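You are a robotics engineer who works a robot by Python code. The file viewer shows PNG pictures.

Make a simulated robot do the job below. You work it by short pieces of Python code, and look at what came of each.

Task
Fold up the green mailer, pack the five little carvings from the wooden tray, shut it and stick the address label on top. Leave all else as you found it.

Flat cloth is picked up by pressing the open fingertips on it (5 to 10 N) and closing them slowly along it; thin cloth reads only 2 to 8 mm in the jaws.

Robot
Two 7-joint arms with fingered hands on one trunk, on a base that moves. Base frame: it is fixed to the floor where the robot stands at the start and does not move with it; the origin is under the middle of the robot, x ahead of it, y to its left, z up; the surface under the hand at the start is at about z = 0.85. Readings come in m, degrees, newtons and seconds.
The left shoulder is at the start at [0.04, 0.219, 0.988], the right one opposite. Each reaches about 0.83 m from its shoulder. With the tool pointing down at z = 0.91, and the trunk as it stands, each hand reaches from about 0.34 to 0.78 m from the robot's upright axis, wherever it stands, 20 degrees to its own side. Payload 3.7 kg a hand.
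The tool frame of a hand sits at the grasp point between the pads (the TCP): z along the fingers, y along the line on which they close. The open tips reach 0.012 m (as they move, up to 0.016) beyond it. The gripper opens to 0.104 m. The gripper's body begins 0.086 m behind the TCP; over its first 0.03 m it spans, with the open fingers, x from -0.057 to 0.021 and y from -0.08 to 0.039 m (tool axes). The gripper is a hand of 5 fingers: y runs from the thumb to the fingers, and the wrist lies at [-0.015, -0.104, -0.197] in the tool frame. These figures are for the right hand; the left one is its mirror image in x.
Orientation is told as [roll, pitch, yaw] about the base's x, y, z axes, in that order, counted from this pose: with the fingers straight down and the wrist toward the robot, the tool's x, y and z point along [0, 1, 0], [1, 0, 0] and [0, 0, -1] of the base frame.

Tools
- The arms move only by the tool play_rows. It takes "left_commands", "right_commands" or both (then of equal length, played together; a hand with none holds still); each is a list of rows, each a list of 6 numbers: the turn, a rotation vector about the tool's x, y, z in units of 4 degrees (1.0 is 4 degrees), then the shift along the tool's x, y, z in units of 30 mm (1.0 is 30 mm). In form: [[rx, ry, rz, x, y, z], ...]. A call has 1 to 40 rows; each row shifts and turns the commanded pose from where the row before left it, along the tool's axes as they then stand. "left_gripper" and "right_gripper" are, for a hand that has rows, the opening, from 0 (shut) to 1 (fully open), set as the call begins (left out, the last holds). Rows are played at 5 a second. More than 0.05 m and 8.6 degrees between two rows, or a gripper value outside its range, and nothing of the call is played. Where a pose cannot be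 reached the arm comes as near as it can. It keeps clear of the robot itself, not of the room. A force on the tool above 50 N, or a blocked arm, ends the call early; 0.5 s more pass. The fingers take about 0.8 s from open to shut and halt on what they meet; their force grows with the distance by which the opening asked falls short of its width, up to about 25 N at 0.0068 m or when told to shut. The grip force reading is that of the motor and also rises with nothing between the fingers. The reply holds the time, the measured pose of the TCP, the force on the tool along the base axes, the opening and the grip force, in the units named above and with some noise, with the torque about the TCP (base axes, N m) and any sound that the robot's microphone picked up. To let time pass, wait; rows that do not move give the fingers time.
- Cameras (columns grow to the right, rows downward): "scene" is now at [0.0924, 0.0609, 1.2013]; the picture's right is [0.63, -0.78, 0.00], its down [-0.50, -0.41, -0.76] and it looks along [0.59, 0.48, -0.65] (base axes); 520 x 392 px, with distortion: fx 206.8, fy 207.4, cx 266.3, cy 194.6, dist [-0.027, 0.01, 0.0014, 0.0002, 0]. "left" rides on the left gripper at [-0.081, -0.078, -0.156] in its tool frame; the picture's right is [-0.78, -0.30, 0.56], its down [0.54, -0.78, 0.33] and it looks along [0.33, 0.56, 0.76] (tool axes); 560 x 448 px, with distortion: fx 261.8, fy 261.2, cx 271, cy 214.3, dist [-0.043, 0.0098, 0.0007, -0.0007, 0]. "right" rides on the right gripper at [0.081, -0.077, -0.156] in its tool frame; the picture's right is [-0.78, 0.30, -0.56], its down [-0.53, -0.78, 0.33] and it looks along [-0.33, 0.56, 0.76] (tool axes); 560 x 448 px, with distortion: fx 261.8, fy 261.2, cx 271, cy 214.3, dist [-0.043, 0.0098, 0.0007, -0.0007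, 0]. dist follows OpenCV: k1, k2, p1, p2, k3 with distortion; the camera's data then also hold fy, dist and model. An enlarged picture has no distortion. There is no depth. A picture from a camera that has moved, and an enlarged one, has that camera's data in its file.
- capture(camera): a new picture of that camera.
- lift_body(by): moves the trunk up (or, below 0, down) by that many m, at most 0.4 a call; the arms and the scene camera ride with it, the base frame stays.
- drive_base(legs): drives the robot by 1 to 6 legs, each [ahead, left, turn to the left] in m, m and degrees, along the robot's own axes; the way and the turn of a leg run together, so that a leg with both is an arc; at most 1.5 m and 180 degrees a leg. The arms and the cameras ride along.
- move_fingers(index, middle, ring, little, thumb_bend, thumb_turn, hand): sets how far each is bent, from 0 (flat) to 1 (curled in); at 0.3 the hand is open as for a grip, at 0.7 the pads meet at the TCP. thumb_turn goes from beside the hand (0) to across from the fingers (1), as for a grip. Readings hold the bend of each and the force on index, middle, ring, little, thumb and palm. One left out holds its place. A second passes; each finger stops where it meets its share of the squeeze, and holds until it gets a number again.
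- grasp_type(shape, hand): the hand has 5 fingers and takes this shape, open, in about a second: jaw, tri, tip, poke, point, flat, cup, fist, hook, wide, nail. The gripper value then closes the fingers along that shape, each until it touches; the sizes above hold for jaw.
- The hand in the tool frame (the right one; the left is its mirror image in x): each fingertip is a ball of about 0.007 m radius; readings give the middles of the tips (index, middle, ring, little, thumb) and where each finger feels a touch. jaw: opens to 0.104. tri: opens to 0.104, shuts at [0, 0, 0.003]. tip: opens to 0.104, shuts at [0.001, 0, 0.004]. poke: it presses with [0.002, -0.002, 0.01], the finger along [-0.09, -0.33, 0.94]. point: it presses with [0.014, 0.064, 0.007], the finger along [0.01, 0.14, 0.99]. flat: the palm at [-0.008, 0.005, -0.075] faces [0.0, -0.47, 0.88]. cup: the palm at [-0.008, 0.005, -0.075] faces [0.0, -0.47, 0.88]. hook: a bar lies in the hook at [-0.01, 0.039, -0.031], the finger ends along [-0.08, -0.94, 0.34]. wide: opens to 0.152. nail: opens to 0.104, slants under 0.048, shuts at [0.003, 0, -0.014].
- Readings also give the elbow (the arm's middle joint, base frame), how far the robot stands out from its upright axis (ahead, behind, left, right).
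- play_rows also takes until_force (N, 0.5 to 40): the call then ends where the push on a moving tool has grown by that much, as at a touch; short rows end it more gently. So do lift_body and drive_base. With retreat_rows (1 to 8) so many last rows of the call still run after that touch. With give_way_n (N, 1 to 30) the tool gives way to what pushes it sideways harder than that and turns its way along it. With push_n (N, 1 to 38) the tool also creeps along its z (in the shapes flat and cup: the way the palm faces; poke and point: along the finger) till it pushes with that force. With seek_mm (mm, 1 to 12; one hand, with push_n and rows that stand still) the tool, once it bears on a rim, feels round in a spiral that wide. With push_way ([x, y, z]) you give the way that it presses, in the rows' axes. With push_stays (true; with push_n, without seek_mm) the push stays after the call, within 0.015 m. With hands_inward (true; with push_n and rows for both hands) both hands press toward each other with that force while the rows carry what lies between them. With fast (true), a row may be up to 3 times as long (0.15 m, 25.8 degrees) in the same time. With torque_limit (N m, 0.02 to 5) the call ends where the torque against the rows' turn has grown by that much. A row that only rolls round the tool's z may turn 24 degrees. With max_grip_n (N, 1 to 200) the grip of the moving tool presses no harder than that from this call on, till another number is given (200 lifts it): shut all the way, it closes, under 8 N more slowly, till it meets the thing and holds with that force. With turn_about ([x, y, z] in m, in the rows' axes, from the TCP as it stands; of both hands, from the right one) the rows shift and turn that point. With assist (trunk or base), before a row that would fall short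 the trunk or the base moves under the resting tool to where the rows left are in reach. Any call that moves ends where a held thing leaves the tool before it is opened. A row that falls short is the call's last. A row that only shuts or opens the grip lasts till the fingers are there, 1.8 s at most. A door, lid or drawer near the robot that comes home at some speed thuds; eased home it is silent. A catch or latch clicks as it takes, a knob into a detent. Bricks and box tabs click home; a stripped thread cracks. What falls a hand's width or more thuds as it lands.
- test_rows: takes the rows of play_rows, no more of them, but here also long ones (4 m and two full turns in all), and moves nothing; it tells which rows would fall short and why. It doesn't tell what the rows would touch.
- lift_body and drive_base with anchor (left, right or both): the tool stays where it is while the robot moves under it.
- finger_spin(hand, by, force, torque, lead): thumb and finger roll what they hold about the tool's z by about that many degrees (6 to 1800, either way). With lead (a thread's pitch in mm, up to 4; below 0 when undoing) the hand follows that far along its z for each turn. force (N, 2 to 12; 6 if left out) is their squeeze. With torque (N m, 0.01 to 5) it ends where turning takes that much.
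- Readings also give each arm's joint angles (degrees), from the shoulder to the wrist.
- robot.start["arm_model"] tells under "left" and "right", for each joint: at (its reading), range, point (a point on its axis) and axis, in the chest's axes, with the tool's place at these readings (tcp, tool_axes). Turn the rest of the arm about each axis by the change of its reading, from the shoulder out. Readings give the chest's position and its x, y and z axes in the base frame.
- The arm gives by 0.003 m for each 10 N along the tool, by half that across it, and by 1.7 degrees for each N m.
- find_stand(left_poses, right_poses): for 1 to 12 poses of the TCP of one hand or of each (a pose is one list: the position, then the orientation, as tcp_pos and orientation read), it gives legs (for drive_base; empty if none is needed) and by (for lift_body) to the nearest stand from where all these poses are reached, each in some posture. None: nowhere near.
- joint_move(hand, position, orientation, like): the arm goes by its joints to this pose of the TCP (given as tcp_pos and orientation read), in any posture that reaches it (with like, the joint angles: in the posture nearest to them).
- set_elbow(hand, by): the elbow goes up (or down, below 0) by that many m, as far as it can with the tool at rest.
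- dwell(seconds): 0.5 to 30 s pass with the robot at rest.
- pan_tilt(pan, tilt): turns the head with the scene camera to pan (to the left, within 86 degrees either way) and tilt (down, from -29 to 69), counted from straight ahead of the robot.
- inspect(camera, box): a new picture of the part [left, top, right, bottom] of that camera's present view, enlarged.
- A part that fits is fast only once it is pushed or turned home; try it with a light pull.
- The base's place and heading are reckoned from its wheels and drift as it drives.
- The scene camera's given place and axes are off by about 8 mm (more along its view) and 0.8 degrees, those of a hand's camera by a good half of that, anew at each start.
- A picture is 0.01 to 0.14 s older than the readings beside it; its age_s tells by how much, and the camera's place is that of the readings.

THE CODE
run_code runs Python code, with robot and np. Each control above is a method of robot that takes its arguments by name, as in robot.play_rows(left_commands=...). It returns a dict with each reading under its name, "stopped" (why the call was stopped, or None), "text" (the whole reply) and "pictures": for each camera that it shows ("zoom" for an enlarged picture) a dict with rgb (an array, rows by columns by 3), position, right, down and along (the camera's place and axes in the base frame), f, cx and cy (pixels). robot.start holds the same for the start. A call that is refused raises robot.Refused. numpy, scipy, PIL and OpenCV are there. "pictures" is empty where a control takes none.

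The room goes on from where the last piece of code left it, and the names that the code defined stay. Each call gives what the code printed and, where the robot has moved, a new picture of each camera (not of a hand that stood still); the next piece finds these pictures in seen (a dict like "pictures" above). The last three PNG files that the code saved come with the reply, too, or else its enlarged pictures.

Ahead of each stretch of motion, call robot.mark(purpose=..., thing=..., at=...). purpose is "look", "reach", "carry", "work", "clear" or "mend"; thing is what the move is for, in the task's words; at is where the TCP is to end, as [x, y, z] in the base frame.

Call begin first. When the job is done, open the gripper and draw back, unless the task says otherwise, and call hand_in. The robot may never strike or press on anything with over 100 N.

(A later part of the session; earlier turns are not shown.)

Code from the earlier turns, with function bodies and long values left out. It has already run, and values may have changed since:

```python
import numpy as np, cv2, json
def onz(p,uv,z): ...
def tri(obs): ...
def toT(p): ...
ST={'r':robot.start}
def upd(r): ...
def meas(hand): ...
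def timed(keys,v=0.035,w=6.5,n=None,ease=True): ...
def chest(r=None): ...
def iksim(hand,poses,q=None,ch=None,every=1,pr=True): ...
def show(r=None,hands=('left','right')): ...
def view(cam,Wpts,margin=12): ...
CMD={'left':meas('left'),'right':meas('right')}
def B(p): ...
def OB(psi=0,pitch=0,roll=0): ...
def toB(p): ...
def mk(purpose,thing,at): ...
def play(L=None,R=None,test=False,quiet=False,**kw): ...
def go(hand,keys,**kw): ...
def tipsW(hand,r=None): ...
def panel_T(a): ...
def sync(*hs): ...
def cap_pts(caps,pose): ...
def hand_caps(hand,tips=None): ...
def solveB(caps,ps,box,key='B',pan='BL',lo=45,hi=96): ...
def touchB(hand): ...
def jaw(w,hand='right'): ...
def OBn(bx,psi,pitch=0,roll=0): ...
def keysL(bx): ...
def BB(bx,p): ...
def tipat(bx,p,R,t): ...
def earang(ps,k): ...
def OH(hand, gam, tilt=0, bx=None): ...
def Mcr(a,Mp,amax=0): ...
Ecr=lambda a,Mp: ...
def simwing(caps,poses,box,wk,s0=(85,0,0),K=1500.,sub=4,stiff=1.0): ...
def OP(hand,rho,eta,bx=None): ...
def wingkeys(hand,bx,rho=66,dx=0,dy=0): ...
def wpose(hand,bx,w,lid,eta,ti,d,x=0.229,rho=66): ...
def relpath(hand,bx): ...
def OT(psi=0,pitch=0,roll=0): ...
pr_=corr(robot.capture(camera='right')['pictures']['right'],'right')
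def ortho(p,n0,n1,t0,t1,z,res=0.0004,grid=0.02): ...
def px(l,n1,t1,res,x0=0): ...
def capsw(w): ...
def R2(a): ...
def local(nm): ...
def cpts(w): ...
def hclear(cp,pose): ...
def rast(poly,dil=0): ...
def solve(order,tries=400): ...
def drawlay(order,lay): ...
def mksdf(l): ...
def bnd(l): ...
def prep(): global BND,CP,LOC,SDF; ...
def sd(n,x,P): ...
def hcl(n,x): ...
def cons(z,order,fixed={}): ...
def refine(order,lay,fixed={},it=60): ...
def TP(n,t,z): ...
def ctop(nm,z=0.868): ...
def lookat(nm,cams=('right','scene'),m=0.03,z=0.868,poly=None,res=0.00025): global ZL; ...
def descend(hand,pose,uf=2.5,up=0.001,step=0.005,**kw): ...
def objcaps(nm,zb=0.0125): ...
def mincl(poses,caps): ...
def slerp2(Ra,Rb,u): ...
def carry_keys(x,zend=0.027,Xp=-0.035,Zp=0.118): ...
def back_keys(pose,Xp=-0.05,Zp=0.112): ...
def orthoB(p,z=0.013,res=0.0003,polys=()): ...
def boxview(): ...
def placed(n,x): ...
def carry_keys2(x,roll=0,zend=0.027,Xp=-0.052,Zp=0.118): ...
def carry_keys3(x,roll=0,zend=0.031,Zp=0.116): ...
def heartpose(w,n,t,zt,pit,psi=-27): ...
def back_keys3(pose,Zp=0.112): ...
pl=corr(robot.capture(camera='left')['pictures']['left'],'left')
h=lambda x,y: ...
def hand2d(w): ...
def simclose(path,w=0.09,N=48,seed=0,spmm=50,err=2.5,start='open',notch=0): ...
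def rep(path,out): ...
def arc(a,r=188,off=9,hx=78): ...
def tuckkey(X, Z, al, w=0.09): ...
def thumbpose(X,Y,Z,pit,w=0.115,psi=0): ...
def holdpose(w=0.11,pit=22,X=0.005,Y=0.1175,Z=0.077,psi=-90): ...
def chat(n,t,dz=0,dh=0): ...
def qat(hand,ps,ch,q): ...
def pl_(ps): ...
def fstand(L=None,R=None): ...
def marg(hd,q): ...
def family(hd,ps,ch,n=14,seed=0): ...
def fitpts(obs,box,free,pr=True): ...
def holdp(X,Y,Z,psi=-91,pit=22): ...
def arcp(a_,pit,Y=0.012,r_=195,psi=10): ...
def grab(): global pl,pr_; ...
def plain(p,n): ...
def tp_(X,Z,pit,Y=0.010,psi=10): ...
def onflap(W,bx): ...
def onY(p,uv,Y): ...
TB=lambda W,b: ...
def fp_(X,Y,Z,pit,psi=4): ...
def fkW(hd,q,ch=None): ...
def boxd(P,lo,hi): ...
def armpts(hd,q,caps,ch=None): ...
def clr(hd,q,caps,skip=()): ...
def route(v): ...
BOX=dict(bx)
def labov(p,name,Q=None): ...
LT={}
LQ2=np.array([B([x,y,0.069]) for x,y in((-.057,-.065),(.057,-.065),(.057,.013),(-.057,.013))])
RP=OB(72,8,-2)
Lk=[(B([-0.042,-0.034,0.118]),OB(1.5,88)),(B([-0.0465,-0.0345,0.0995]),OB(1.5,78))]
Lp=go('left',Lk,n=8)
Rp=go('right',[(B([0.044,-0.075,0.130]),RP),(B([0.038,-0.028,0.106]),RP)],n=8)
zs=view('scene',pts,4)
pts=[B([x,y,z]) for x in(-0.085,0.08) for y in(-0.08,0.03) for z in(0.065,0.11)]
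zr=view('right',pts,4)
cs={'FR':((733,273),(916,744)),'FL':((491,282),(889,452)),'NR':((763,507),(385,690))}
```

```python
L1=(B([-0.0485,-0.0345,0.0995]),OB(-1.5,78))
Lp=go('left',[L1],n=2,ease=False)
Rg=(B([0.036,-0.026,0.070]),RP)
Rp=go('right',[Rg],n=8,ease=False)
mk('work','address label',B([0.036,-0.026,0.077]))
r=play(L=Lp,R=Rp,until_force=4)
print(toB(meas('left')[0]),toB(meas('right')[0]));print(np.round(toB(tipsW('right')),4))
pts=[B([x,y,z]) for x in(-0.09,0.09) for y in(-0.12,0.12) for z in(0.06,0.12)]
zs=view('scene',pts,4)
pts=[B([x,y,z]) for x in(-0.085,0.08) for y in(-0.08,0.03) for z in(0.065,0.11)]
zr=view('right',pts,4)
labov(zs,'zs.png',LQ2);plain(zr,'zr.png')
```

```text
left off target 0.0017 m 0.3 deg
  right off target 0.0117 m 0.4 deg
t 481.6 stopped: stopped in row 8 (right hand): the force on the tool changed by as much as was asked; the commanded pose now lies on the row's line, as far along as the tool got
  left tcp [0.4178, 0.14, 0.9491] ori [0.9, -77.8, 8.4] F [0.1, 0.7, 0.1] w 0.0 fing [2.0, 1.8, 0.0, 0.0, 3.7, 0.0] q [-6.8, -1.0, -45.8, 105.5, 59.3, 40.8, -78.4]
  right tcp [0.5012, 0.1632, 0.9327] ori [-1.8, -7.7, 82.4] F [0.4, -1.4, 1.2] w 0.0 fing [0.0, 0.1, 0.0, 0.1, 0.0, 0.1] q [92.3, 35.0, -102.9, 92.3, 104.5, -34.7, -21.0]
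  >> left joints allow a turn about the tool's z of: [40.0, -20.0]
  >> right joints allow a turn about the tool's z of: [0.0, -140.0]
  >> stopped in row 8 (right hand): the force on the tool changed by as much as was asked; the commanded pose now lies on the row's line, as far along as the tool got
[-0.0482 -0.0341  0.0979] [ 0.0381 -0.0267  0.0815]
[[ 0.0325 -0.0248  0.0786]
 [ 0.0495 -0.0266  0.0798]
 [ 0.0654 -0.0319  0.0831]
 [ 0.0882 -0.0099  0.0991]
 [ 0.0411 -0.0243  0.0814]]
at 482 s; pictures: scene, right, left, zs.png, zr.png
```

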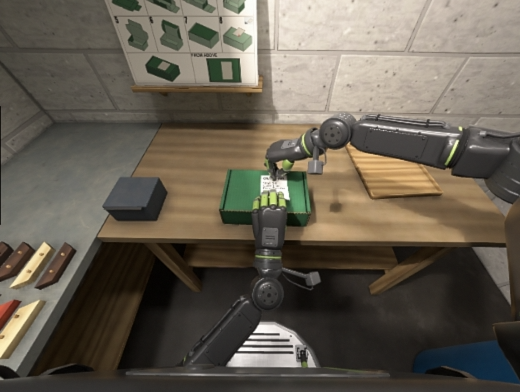

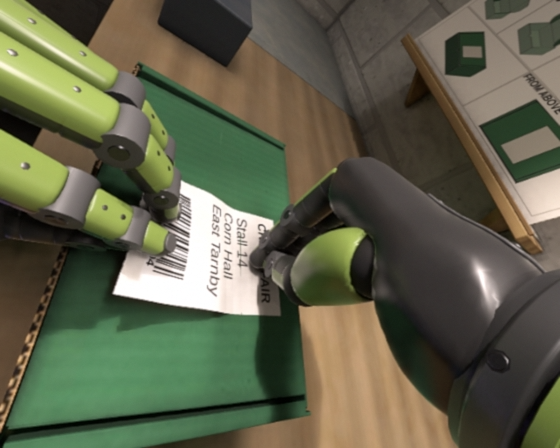

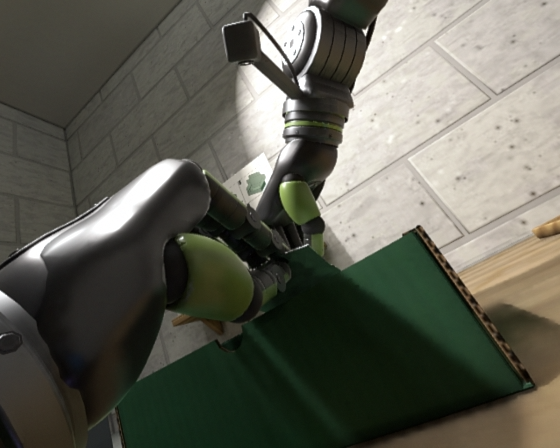

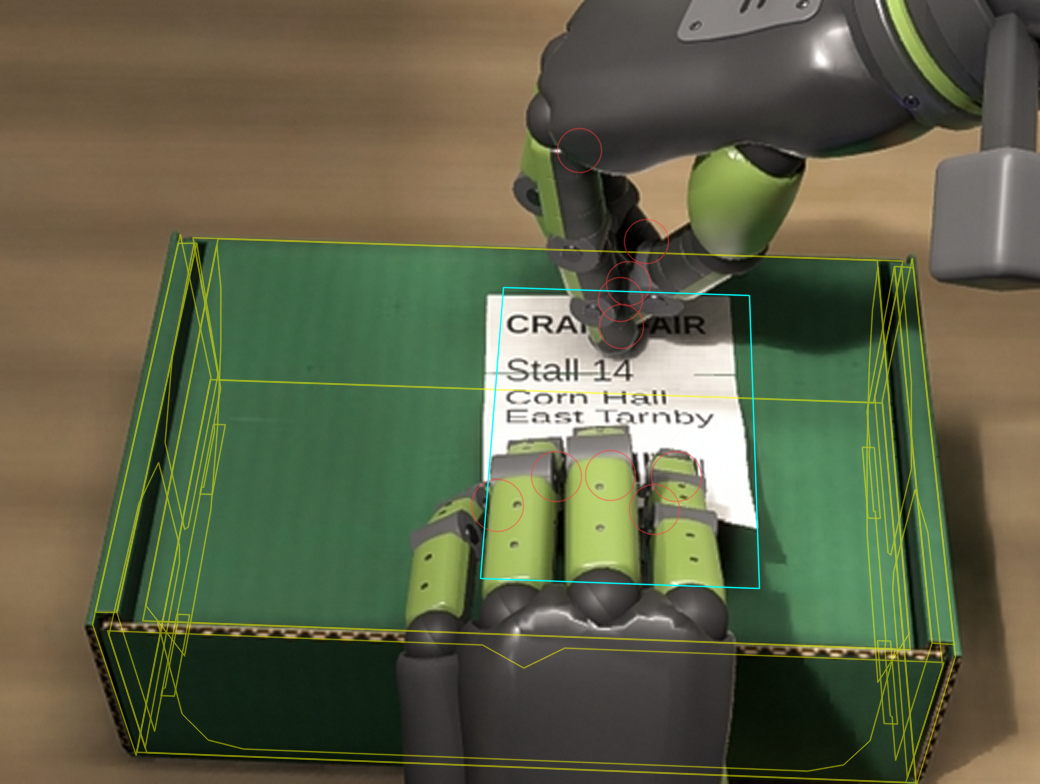

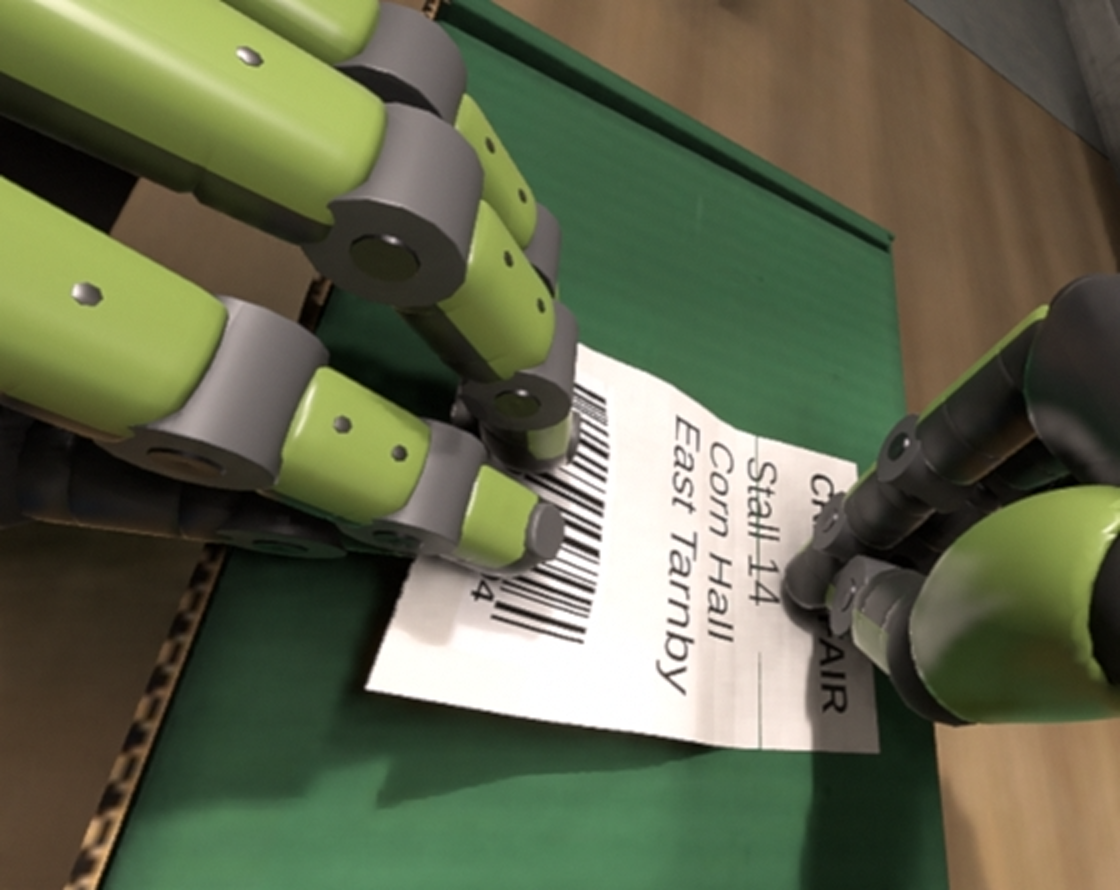

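```python
sync('right')
Rr=CMD['right'][1];dn=(Rr.T@np.array([0,0,-1.])).tolist()
mk('work','address label',B([0.038,-0.026,0.078]))
r=upd(robot.play_rows(right_commands=[[0]*6]*4,push_n=6,push_way=dn,push_stays=True));show(r,['right']);print(np.round(toB(tipsW('right')),4))
sync('left')
P0,R0_=CMD['left'];print(toB(P0))
k1=(P0+[0,0,0.003],R0_);k2=(P0+[0,0,0.003]-0.028*R0_[:,2],R0_)
rest=(B([-0.165,0.11,0.15]),OB(0,80))
Lp=timed([CMD['left'],k1],n=2,ease=False)+timed([k1,k2],n=3,ease=False)+timed([k2,(B([-0.115,-0.015,0.122]),OB(-1,78)),rest],v=0.03)
play(L=Lp,test=True);iksim('left',Lp,every=4);mincl(Lp,hand_caps('left'))
```

```text
t 482.5 stopped: None
  right tcp [0.5013, 0.1635, 0.9324] ori [-2.0, -8.0, 82.4] F [0.0, 0.2, 5.4] w 0.0 fing [0.1, 0.0, 0.1, 0.0, 0.0, 0.0] q [92.1, 35.0, -102.8, 92.2, 104.4, -34.5, -21.0]
  >> right joints allow a turn about the tool's z of: [0.0, -140.0]
[[ 0.0327 -0.0245  0.0783]
 [ 0.0497 -0.0263  0.0796]
 [ 0.0655 -0.0316  0.0829]
 [ 0.0883 -0.0097  0.0991]
 [ 0.0413 -0.024   0.0811]]
[-0.0484 -0.0338  0.0986]
TEST 13 rows: every row is in reach
left fingertips at the last pose, as now bent (base frame): [[0.282, 0.255, 1.003], [0.279, 0.273, 1.004], [0.272, 0.287, 1.005], [0.258, 0.299, 1.006], [0.278, 0.259, 0.994]]
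0 [ -6.  -0. -47. 106.  61.  42. -79.] err 0.000 elbow [-0.04  0.28  0.85]
4 [ -8.   3. -51. 110.  64.  45. -84.] err 0.000 elbow [-0.05  0.29  0.85]
8 [-17.  14. -54. 127.  63.  48. -88.] err 0.000 elbow [-0.12  0.34  0.87]
12 [-23.  33. -47. 137.  66.  53. -80.] err 0.000 elbow [-0.15  0.43  0.91]
0:11(F/thumb2) 1:13 2:15 3:18 4:21 5:27
at 483 s; pictures: scene
```

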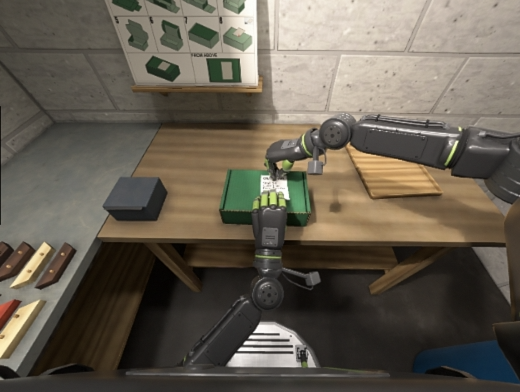

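```python
rest=(B([-0.160,0.035,0.150]),OB(-2,78))
Lp=timed([CMD['left'],k1],n=2,ease=False)+timed([k1,k2],n=3,ease=False)+timed([k2,(B([-0.115,-0.02,0.122]),OB(-1,78)),rest],v=0.028)
iksim('left',Lp,every=4)
mk('clear','address label',rest[0])
r=play(L=Lp,left_gripper=0.07)
show(r,['right'])
pts=[B([x,y,z]) for x in(-0.09,0.09) for y in(-0.12,0.12) for z in(0.06,0.10)]
zs=view('scene',pts,4)
pts=[B([x,y,z]) for x in(-0.085,0.08) for y in(-0.08,0.03) for z in(0.065,0.10)]
zr=view('right',pts,4)
labov(zs,'zs.png',LQ2);plain(zr,'zr.png')
```

```text
0 [ -6.  -0. -47. 106.  61.  42. -79.] err 0.000 elbow [-0.04  0.28  0.85]
4 [ -8.   3. -51. 110.  64.  45. -84.] err 0.000 elbow [-0.05  0.29  0.85]
8 [-17.  12. -55. 126.  64.  47. -89.] err 0.000 elbow [-0.11  0.33  0.86]
10 [-20.  18. -54. 133.  65.  47. -90.] err 0.000 elbow [-0.13  0.36  0.88]
  left off target 0.0022 m 0.3 deg
t 486.3 stopped: None
  left tcp [0.2953, 0.1852, 1.0004] ori [-1.3, -77.8, 9.9] F [0.3, 0.9, 0.4] w 0.0106 fing [0.0, 0.0, 0.0, 0.1, 0.6, 0.1] q [-10.1, 22.8, -62.9, 132.4, 72.4, 57.3, -95.3]
  >> left joints allow a turn about the tool's z of: [40.0, -40.0]
t 486.3 stopped: None
  right tcp [0.4993, 0.164, 0.9321] ori [-1.9, -8.0, 82.4] F [-1.2, -0.2, 6.1] w 0.0 fing [0.0, 0.0, 0.1, 0.0, 0.0, 0.0] q [92.0, 35.1, -102.8, 92.3, 104.5, -34.6, -21.0]
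  >> left joints allow a turn about the tool's z of: [40.0, -40.0]
at 486 s; pictures: scene, left, zs.png, zr.png
```

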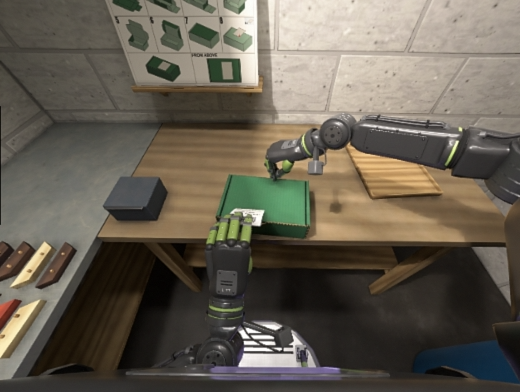

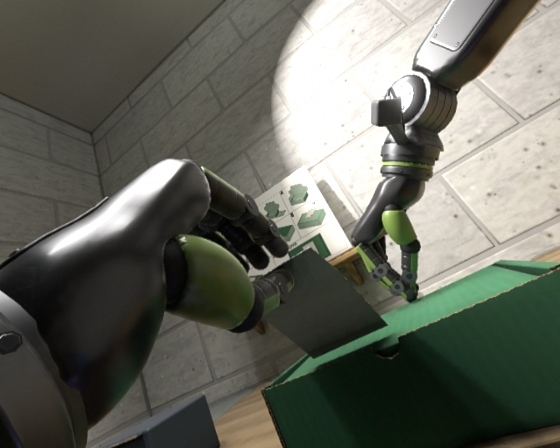

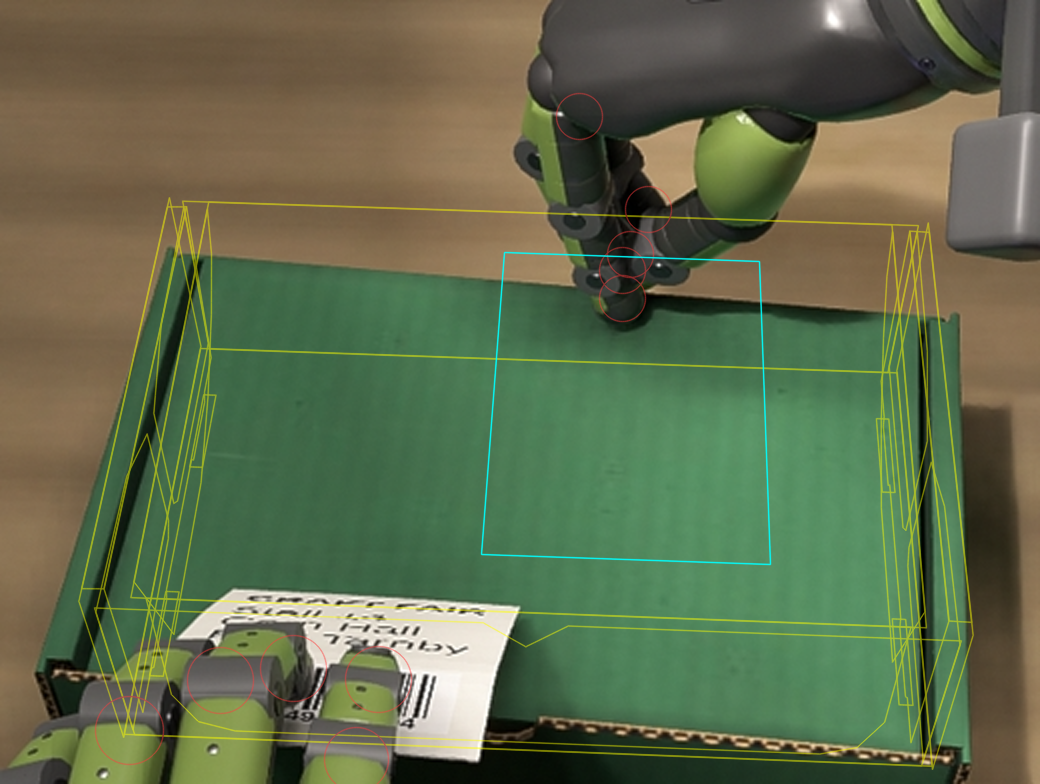

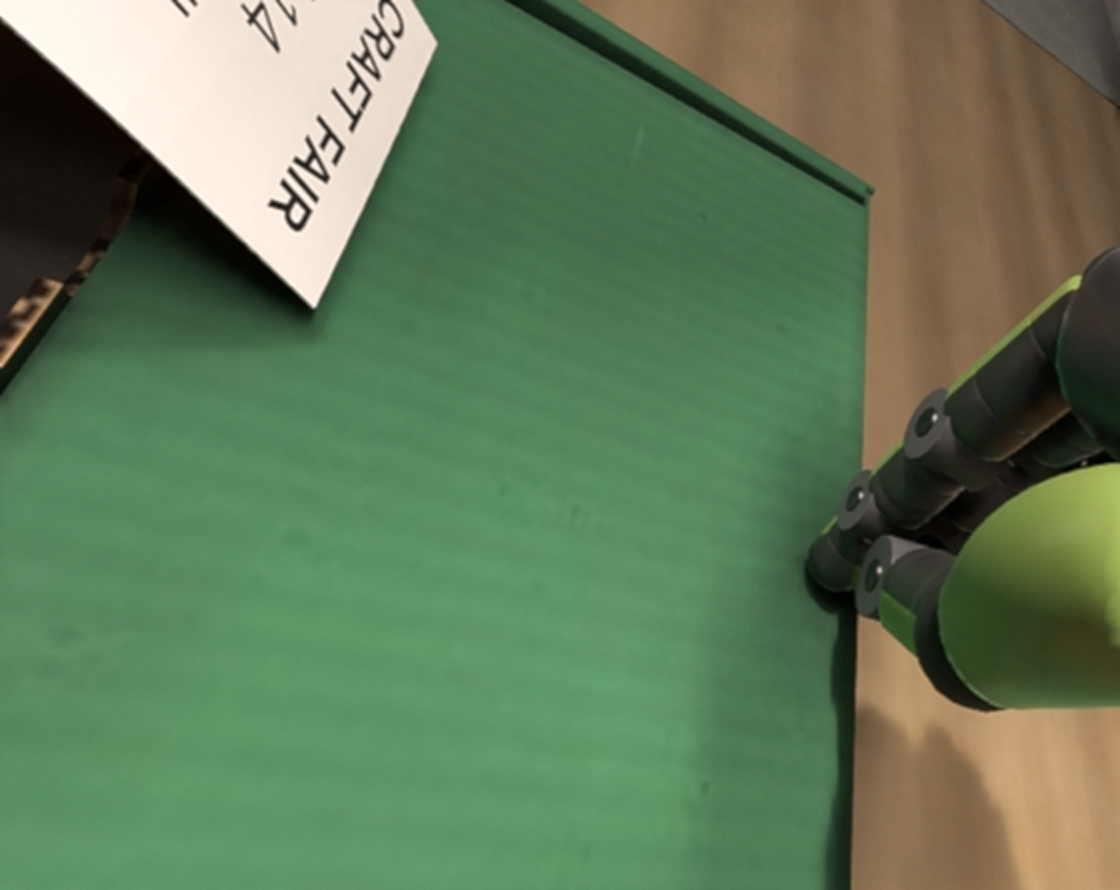

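```python
print(ST['r']['text'])
Pl,Rl=meas('left')
pts=[Pl+Rl@np.array([x,y,z]) for x in(-0.035,0.035) for y in(-0.025,0.02) for z in(-0.025,0.03)]
zl=view('left',pts,2);plain(zl,'zl.png')
zs2=view('scene',pts,4);plain(zs2,'zs2.png')
grab();plain(pr_,'r.png')
```

```text
time: 486.3
left_tcp_pos: [0.2953, 0.1852, 1.0004]
left_orientation: [-1.3, -77.8, 9.9]
left_force: [0.3, 0.9, 0.4]
left_ft_torque: [0.03, 0.02, 0.0]
left_grip_width: 0.0106
left_grasp_force: 0.0
left_shape: wide
left_bend: [0.68, 0.67, 0.68, 0.71, 0.63, 1.0]
left_finger forces: [0.0, 0.0, 0.0, 0.1, 0.6, 0.1]
left_fingertips: [[-0.0061, 0.0096, 0.0038], [0.0118, 0.0104, 0.0045], [0.0264, 0.0093, 0.0007], [0.0423, 0.0075, -0.013], [-0.0008, -0.013, 0.0018]]
left_touch: [-, -, -, -, [-0.0005, -0.0066, 0.0035]]
left_joint angles: [-10.1, 22.8, -62.9, 132.4, 72.4, 57.3, -95.3]
left_elbow: [-0.0943, 0.3959, 0.8721]
right_tcp_pos: [0.4993, 0.164, 0.9321]
right_orientation: [-1.9, -8.0, 82.4]
right_force: [-1.2, -0.2, 6.1]
right_still pressing with: 6
right_ft_torque: [-0.01, 0.09, 0.0]
right_grip_width: 0.0
right_grasp_force: 24.8
right_shape: wide
right_bend: [0.72, 0.71, 0.71, 0.51, 0.74, 1.0]
right_finger forces: [0.0, 0.0, 0.1, 0.0, 0.0, 0.0]
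right_fingertips: [[0.006, -0.0003, 0.0027], [-0.0108, 0.0034, 0.0025], [-0.0276, 0.0038, -0.0002], [-0.0428, 0.0337, -0.0119], [-0.0021, 0.0032, 0.0006]]
right_joint angles: [92.0, 35.1, -102.8, 92.3, 104.5, -34.6, -21.0]
right_elbow: [0.3719, -0.2291, 1.1763]
left joints allow a turn about the tool's z of: [40.0, -40.0]
trunk travel left (down, up): [-0.405, 0.067]
robot x, y, heading: [-0.0146, 0.0796, 12.6]
stands out: [0.586, 0.341, 0.397, 0.458]
chest position: [-0.0156, 0.0772, 1.1676]
chest axes: [[0.975, 0.2222, -0.0003], [-0.2222, 0.975, 0.0004], [0.0004, -0.0003, 1.0]]
head pan, tilt: [0.0, 50.0]
at 486 s; pictures: zl.png, zs2.png, r.png
```

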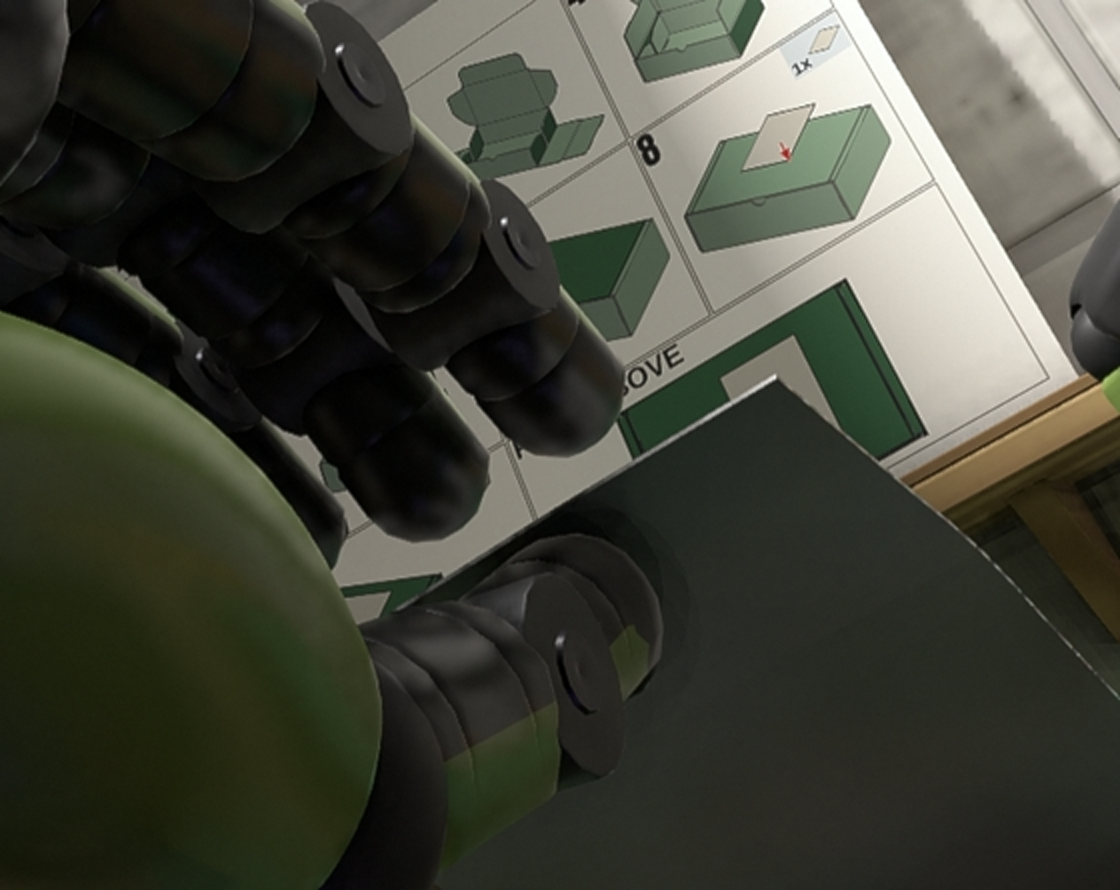

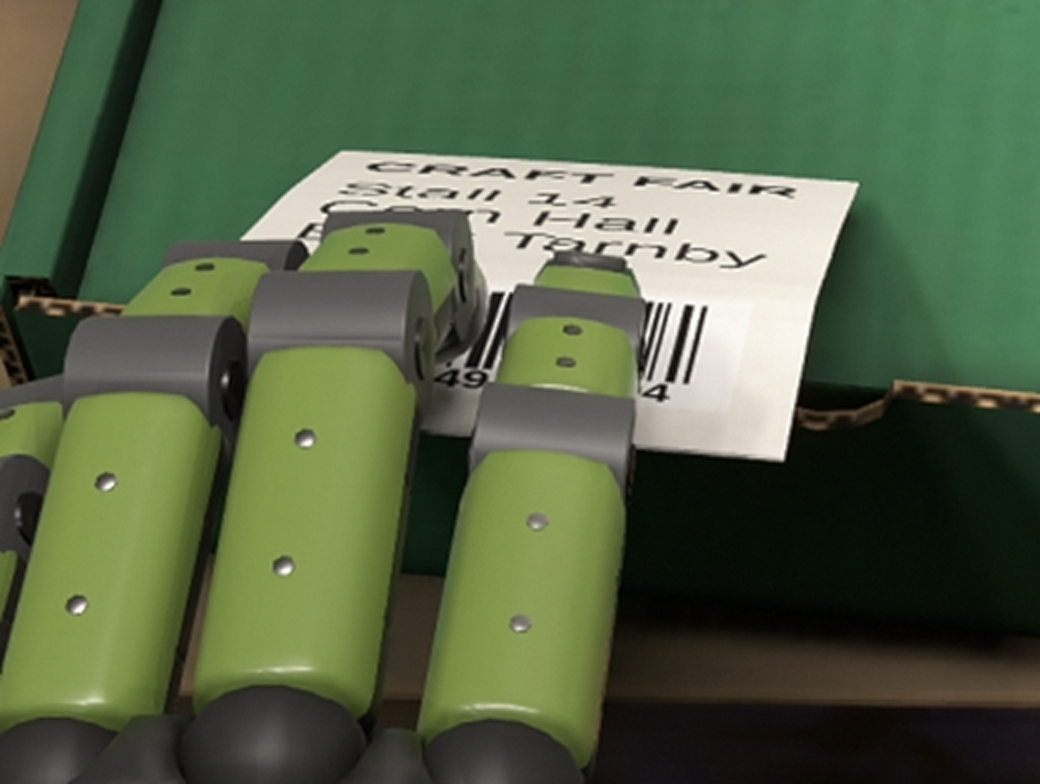

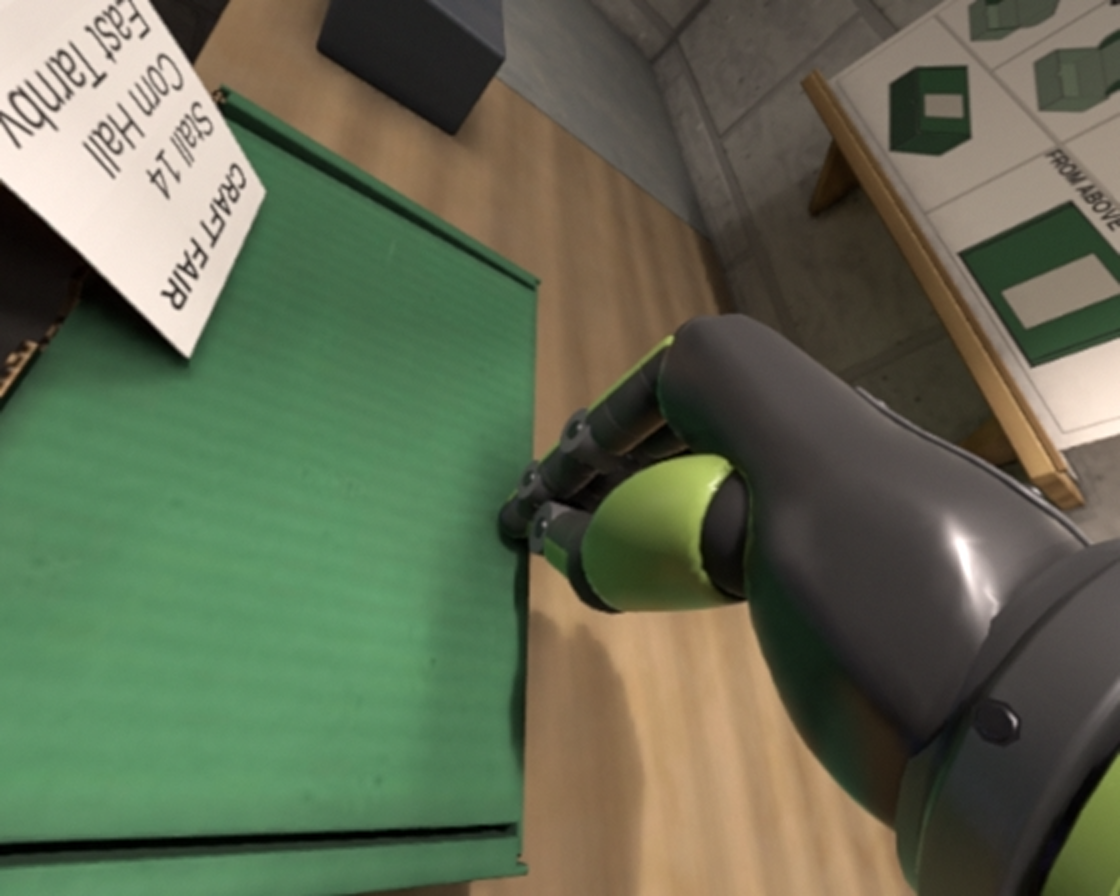

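```python
obs=[]
# box top corners seen in the scene zoom
T_=panel_T(BOX['a'])
cor={'BLo':(169,247),'BRo':(959,315),'FLo':(38,668),'FRo':(970,752)}
for k,uv in cor.items(): print(k,np.round(toB(onz(zs,h(*uv),BOX['C'][2]+0.0705)[0]),4),np.round(toT(onz(zs,h(*uv),BOX['C'][2]+0.0705)[0]),4))
for k,o in {'FR':[(zs2,(859,183)),(pr_,(188,359))],'FL':[(zs2,(341,151)),(pr_,(266,192))],'NR':[(zs2,(783,461)),(zl,(776,375))],'MR':[(zs2,(818,292)),(zl,(977,546))]}.items():
    X,res=tri([(p,h(*uv)) for p,uv in o]);print(k,np.round(toB(X),4),res,'tool',np.round(Rl.T@(X-Pl),4))
print(LT)
ps=view('scene',[B([x,y,z]) for x in(-0.14,0.07) for y in(-0.14,0.14) for z in(0.0,0.08)],4);labov(ps,'zs.png',LQ2)
```

```text
BLo [0.053  0.115  0.0705] [0.546  0.1866 0.9217]
BRo [ 0.0359 -0.1236  0.0705] [ 0.5189 -0.051   0.9217]
FLo [-0.0998  0.1249  0.0705] [0.3938 0.203  0.9217]
FRo [-0.1139 -0.1135  0.0705] [ 0.3696 -0.0346  0.9217]
FR [-0.077   0.0003  0.0716] [0.0016 0.0016] tool [-0.0293 -0.0582  0.0988]
FL [-0.0741  0.0773  0.0708] [0.0011 0.0011] tool [ 0.0478 -0.0585  0.0992]
NR [-0.1649  0.0057  0.1439] [0. 0.] tool [-0.0274 -0.0061 -0.0025]
MR [-0.1301  0.0042  0.126 ] [0.0005 0.0005] tool [-0.0275 -0.0162  0.0353]
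{'FR': array([-0.0332, -0.0385,  0.0985]), 'FL': array([ 0.043 , -0.0478,  0.098 ]), 'NR': array([-0.0295, -0.0003, -0.006 ]), 'MR': array([-0.0302, -0.0069,  0.033 ])}
at 486 s; pictures: zs.png
```

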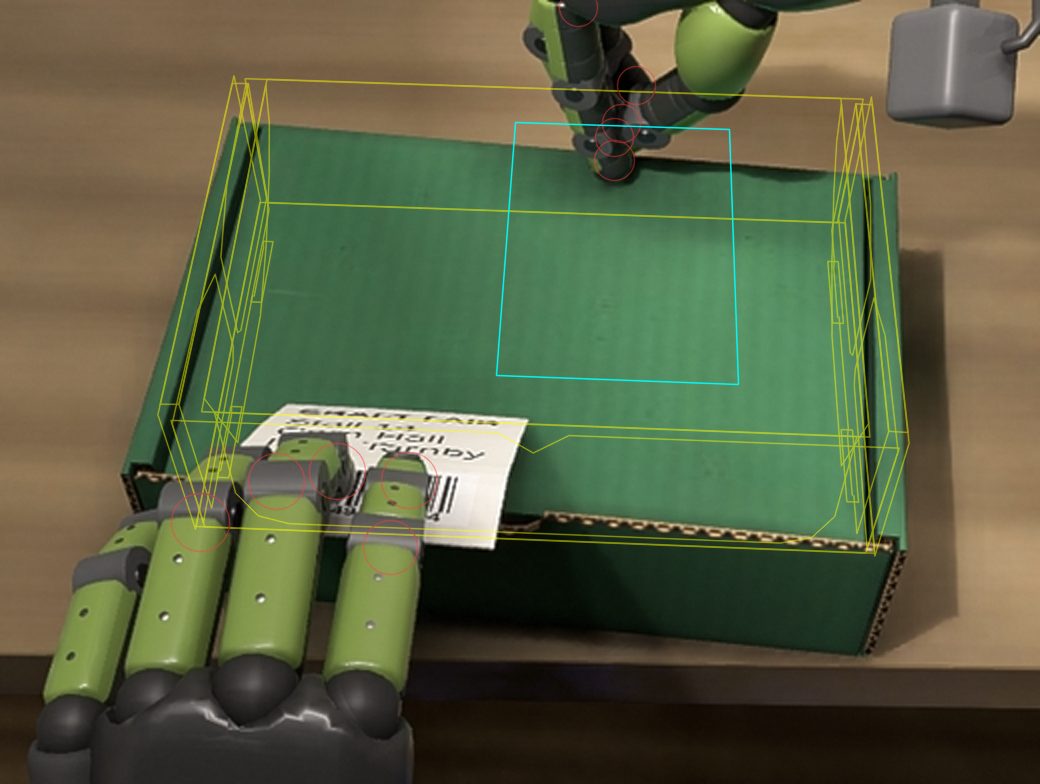

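```python
BOX_old=dict(BOX,C=BOX['C'].copy())
BOX['C']=B([-0.0312,0.0007,0]);BOX['th']=BOX['th']-np.radians(3.75)
LQ2=np.array([B([x,y,0.0665]) for x,y in((-.057,-.065),(.057,-.065),(.057,.013),(-.057,.013))])
labov(ps,'zs.png',LQ2);labov(pr_,'r.png',LQ2)
sync()
print(toB(CMD['left'][0]),toB(CMD['right'][0]),toB(meas('right')[0]))
YL=-0.026-0.010
Lk=[(B([-0.118,0.02,0.156]),OB(1,86)),(B([-0.055,YL+0.004,0.148]),OB(0.5,89)),(B([-0.040,YL,0.130]),OB(0.5,89)),(B([-0.046,YL,0.108]),OB(0.5,82)),(B([-0.0425,YL,0.098]),OB(0.5,61))]
Lp=timed([CMD['left']]+Lk[:3],v=0.026)+timed(Lk[2:],v=0.008,w=5,ease=False)
print(len(Lp))
RP=OB(76,8,-1)
Pr=CMD['right'][0];Rr=CMD['right'][1]
up=(B([0.066,-0.028,0.132]),RP)
Rp=[(meas('right')[0]+[0,0,0.003],Rr)]+timed([(meas('right')[0]+[0,0,0.003],Rr),up],n=5)
Rp+= [up]*(len(Lp)-len(Rp)-5)+timed([up,(B([0.018,-0.026,0.102]),RP)],n=5)
play(L=Lp,R=Rp,test=True);iksim('left',Lp,every=3);mincl(Lp,hand_caps('left'))
def hh(pL,pR,tl=None):
    WL,rL,nL=cap_pts(hand_caps('left',tl),pL);WR,rR,nR=cap_pts(hand_caps('right'),pR)
    D=np.linalg.norm(WL[:,None]-WR[None],axis=2)-rL[:,None]-rR[None];i,j=np.unravel_index(D.argmin(),D.shape);return round(D[i,j],4),nL[i],nR[j]
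print([hh(a,b) for a,b in list(zip(Lp,Rp))[::3]])
tl=np.array(ST['r']['left_fingertips']);tl[:4,1]+=0.012;tl[4,1]-=0.012
print(hh(Lp[-1],(B([0.018,-0.026,0.08]),RP),tl))
```

```text
[-0.1309  0.0257  0.1503] [ 0.0693 -0.0227  0.0772] [ 0.0691 -0.0218  0.0809]
15
TEST 15 rows: every row is in reach
left fingertips at the last pose, as now bent (base frame): [[0.4, 0.132, 0.956], [0.397, 0.15, 0.956], [0.392, 0.164, 0.958], [0.378, 0.177, 0.962], [0.386, 0.135, 0.936]]
right fingertips at the last pose, as now bent (base frame): [[0.443, 0.155, 0.95], [0.461, 0.155, 0.951], [0.476, 0.154, 0.955], [0.495, 0.18, 0.971], [0.452, 0.156, 0.954]]
0 [-10.  24. -62. 131.  69.  57. -91.] err 0.000 elbow [-0.09  0.4   0.87]
3 [ -3.  15. -59. 118.  61.  55. -81.] err 0.000 elbow [-0.04  0.36  0.86]
6 [  2.   9. -57. 106.  58.  55. -74.] err 0.000 elbow [-0.01  0.33  0.85]
9 [ -3.   8. -55. 108.  61.  51. -77.] err 0.000 elbow [-0.04  0.32  0.85]
12 [-10.   3. -50. 116.  78.  41. -97.] err 0.000 elbow [-0.07  0.29  0.85]
14 [ -10.    0.  -50.  121.   97.   42. -117.] err 0.000 elbow [-0.06  0.28  0.85]
5:38 6:26 7:23 8:18 9:13 10:12(F/thumb2) 11:11(F/thumb2) 12:10(Lid/thumb3) 13:9(Lid/thumb3) 14:9(Lid/thumb3)
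[(np.float64(0.1272), 'index2', 'camera'), (np.float64(0.0988), 'index2', 'camera'), (np.float64(0.0804), 'middle3', 'thumbIP'), (np.float64(0.0865), 'middle3', 'index3'), (np.float64(0.0532), 'middle3', 'index3')]
(np.float64(0.0203), 'index3', 'thenar')
at 486 s; pictures: scene, zs.png, r.png
```

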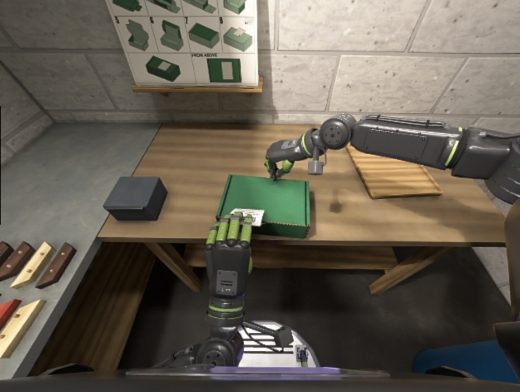

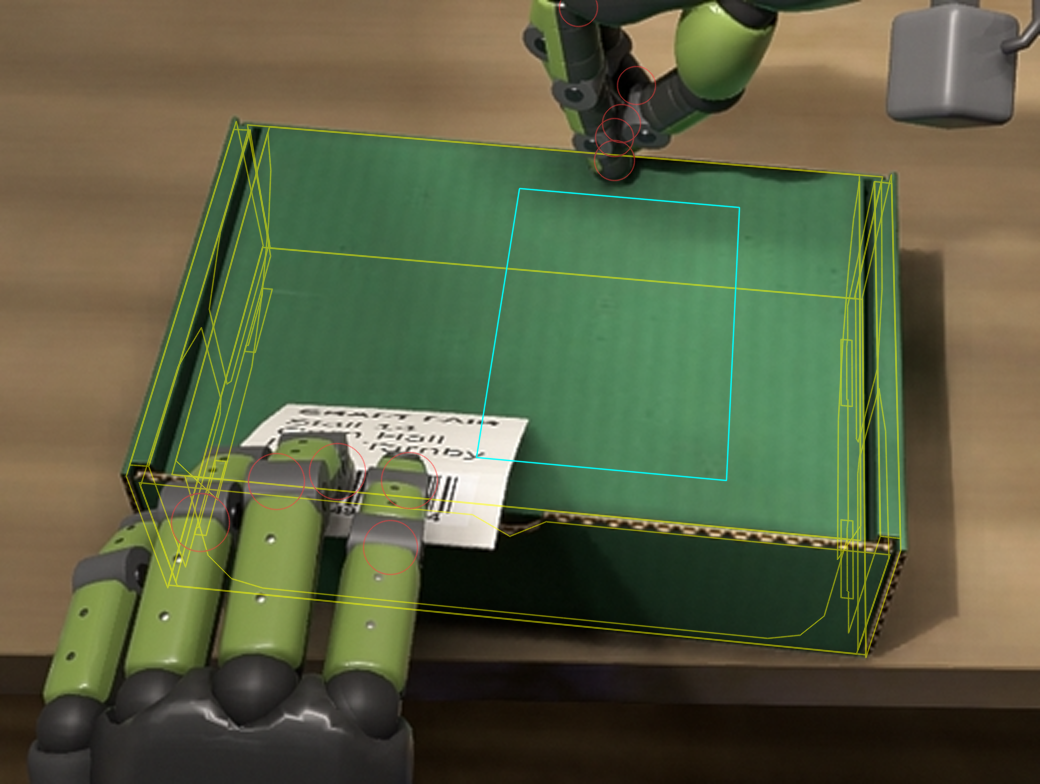

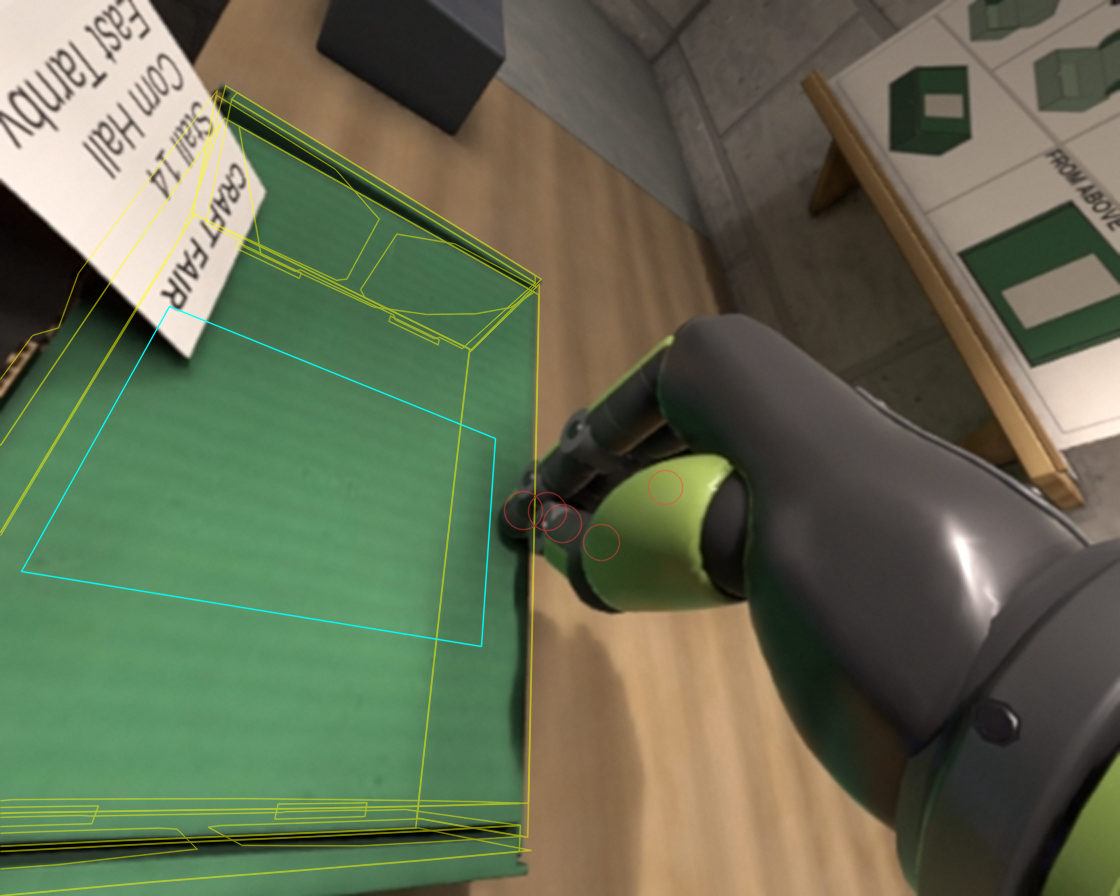

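```python
Lp=timed([CMD['left']]+Lk[:3],v=0.024)+timed(Lk[2:],v=0.007,w=4.5,ease=False)
Rp=[(meas('right')[0]+[0,0,0.003],Rr)]+timed([(meas('right')[0]+[0,0,0.003],Rr),up],n=5)
Rp+= [up]*(len(Lp)-len(Rp)-5)+timed([up,(B([0.018,-0.026,0.102]),RP)],n=5)
mk('mend','address label',Lk[-1][0])
r=play(L=Lp,R=Rp)
print(toB(meas('left')[0]),toB(meas('right')[0]),ST['r']['left_touch'])
def labviews():
    global zs,zr
    zs=view('scene',[B([x,y,z]) for x in(-0.09,0.09) for y in(-0.125,0.125) for z in(0.06,0.11)],4)
    zr=view('right',[B([x,y,z]) for x in(-0.085,0.08) for y in(-0.08,0.03) for z in(0.065,0.10)],4)
    labov(zs,'zs.png',LQ2);plain(zr,'zr.png')
labviews()
```

```text
left off target 0.0028 m 0.3 deg
  right off target 0.0017 m 0.4 deg
t 490.5 stopped: None
  left tcp [0.3907, 0.1351, 0.9468] ori [0.4, -61.1, 6.9] F [-0.4, 1.1, 0.2] w 0.0086 fing [0.1, 0.0, 0.1, 0.1, 0.7, 0.0] q [-4.7, 4.2, -54.2, 120.3, 99.4, 48.5, -115.3]
  right tcp [0.4497, 0.1551, 0.9538] ori [-0.9, -8.1, 83.2] F [0.6, 0.4, -0.7] w 0.0 fing [0.1, 0.1, 0.1, 0.1, 0.0, 0.0] q [96.8, 39.5, -104.6, 105.0, 98.3, -33.8, -9.6]
  >> left joints allow a turn about the tool's z of: [70.0, -30.0]
  >> right joints allow a turn about the tool's z of: [0.0, -160.0]
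[-0.0422 -0.0374  0.0956] [ 0.0188 -0.0247  0.1026] [None, None, None, None, [-0.0013, -0.0059, 0.0031]]
at 491 s; pictures: scene, right, left, zs.png, zr.png
```

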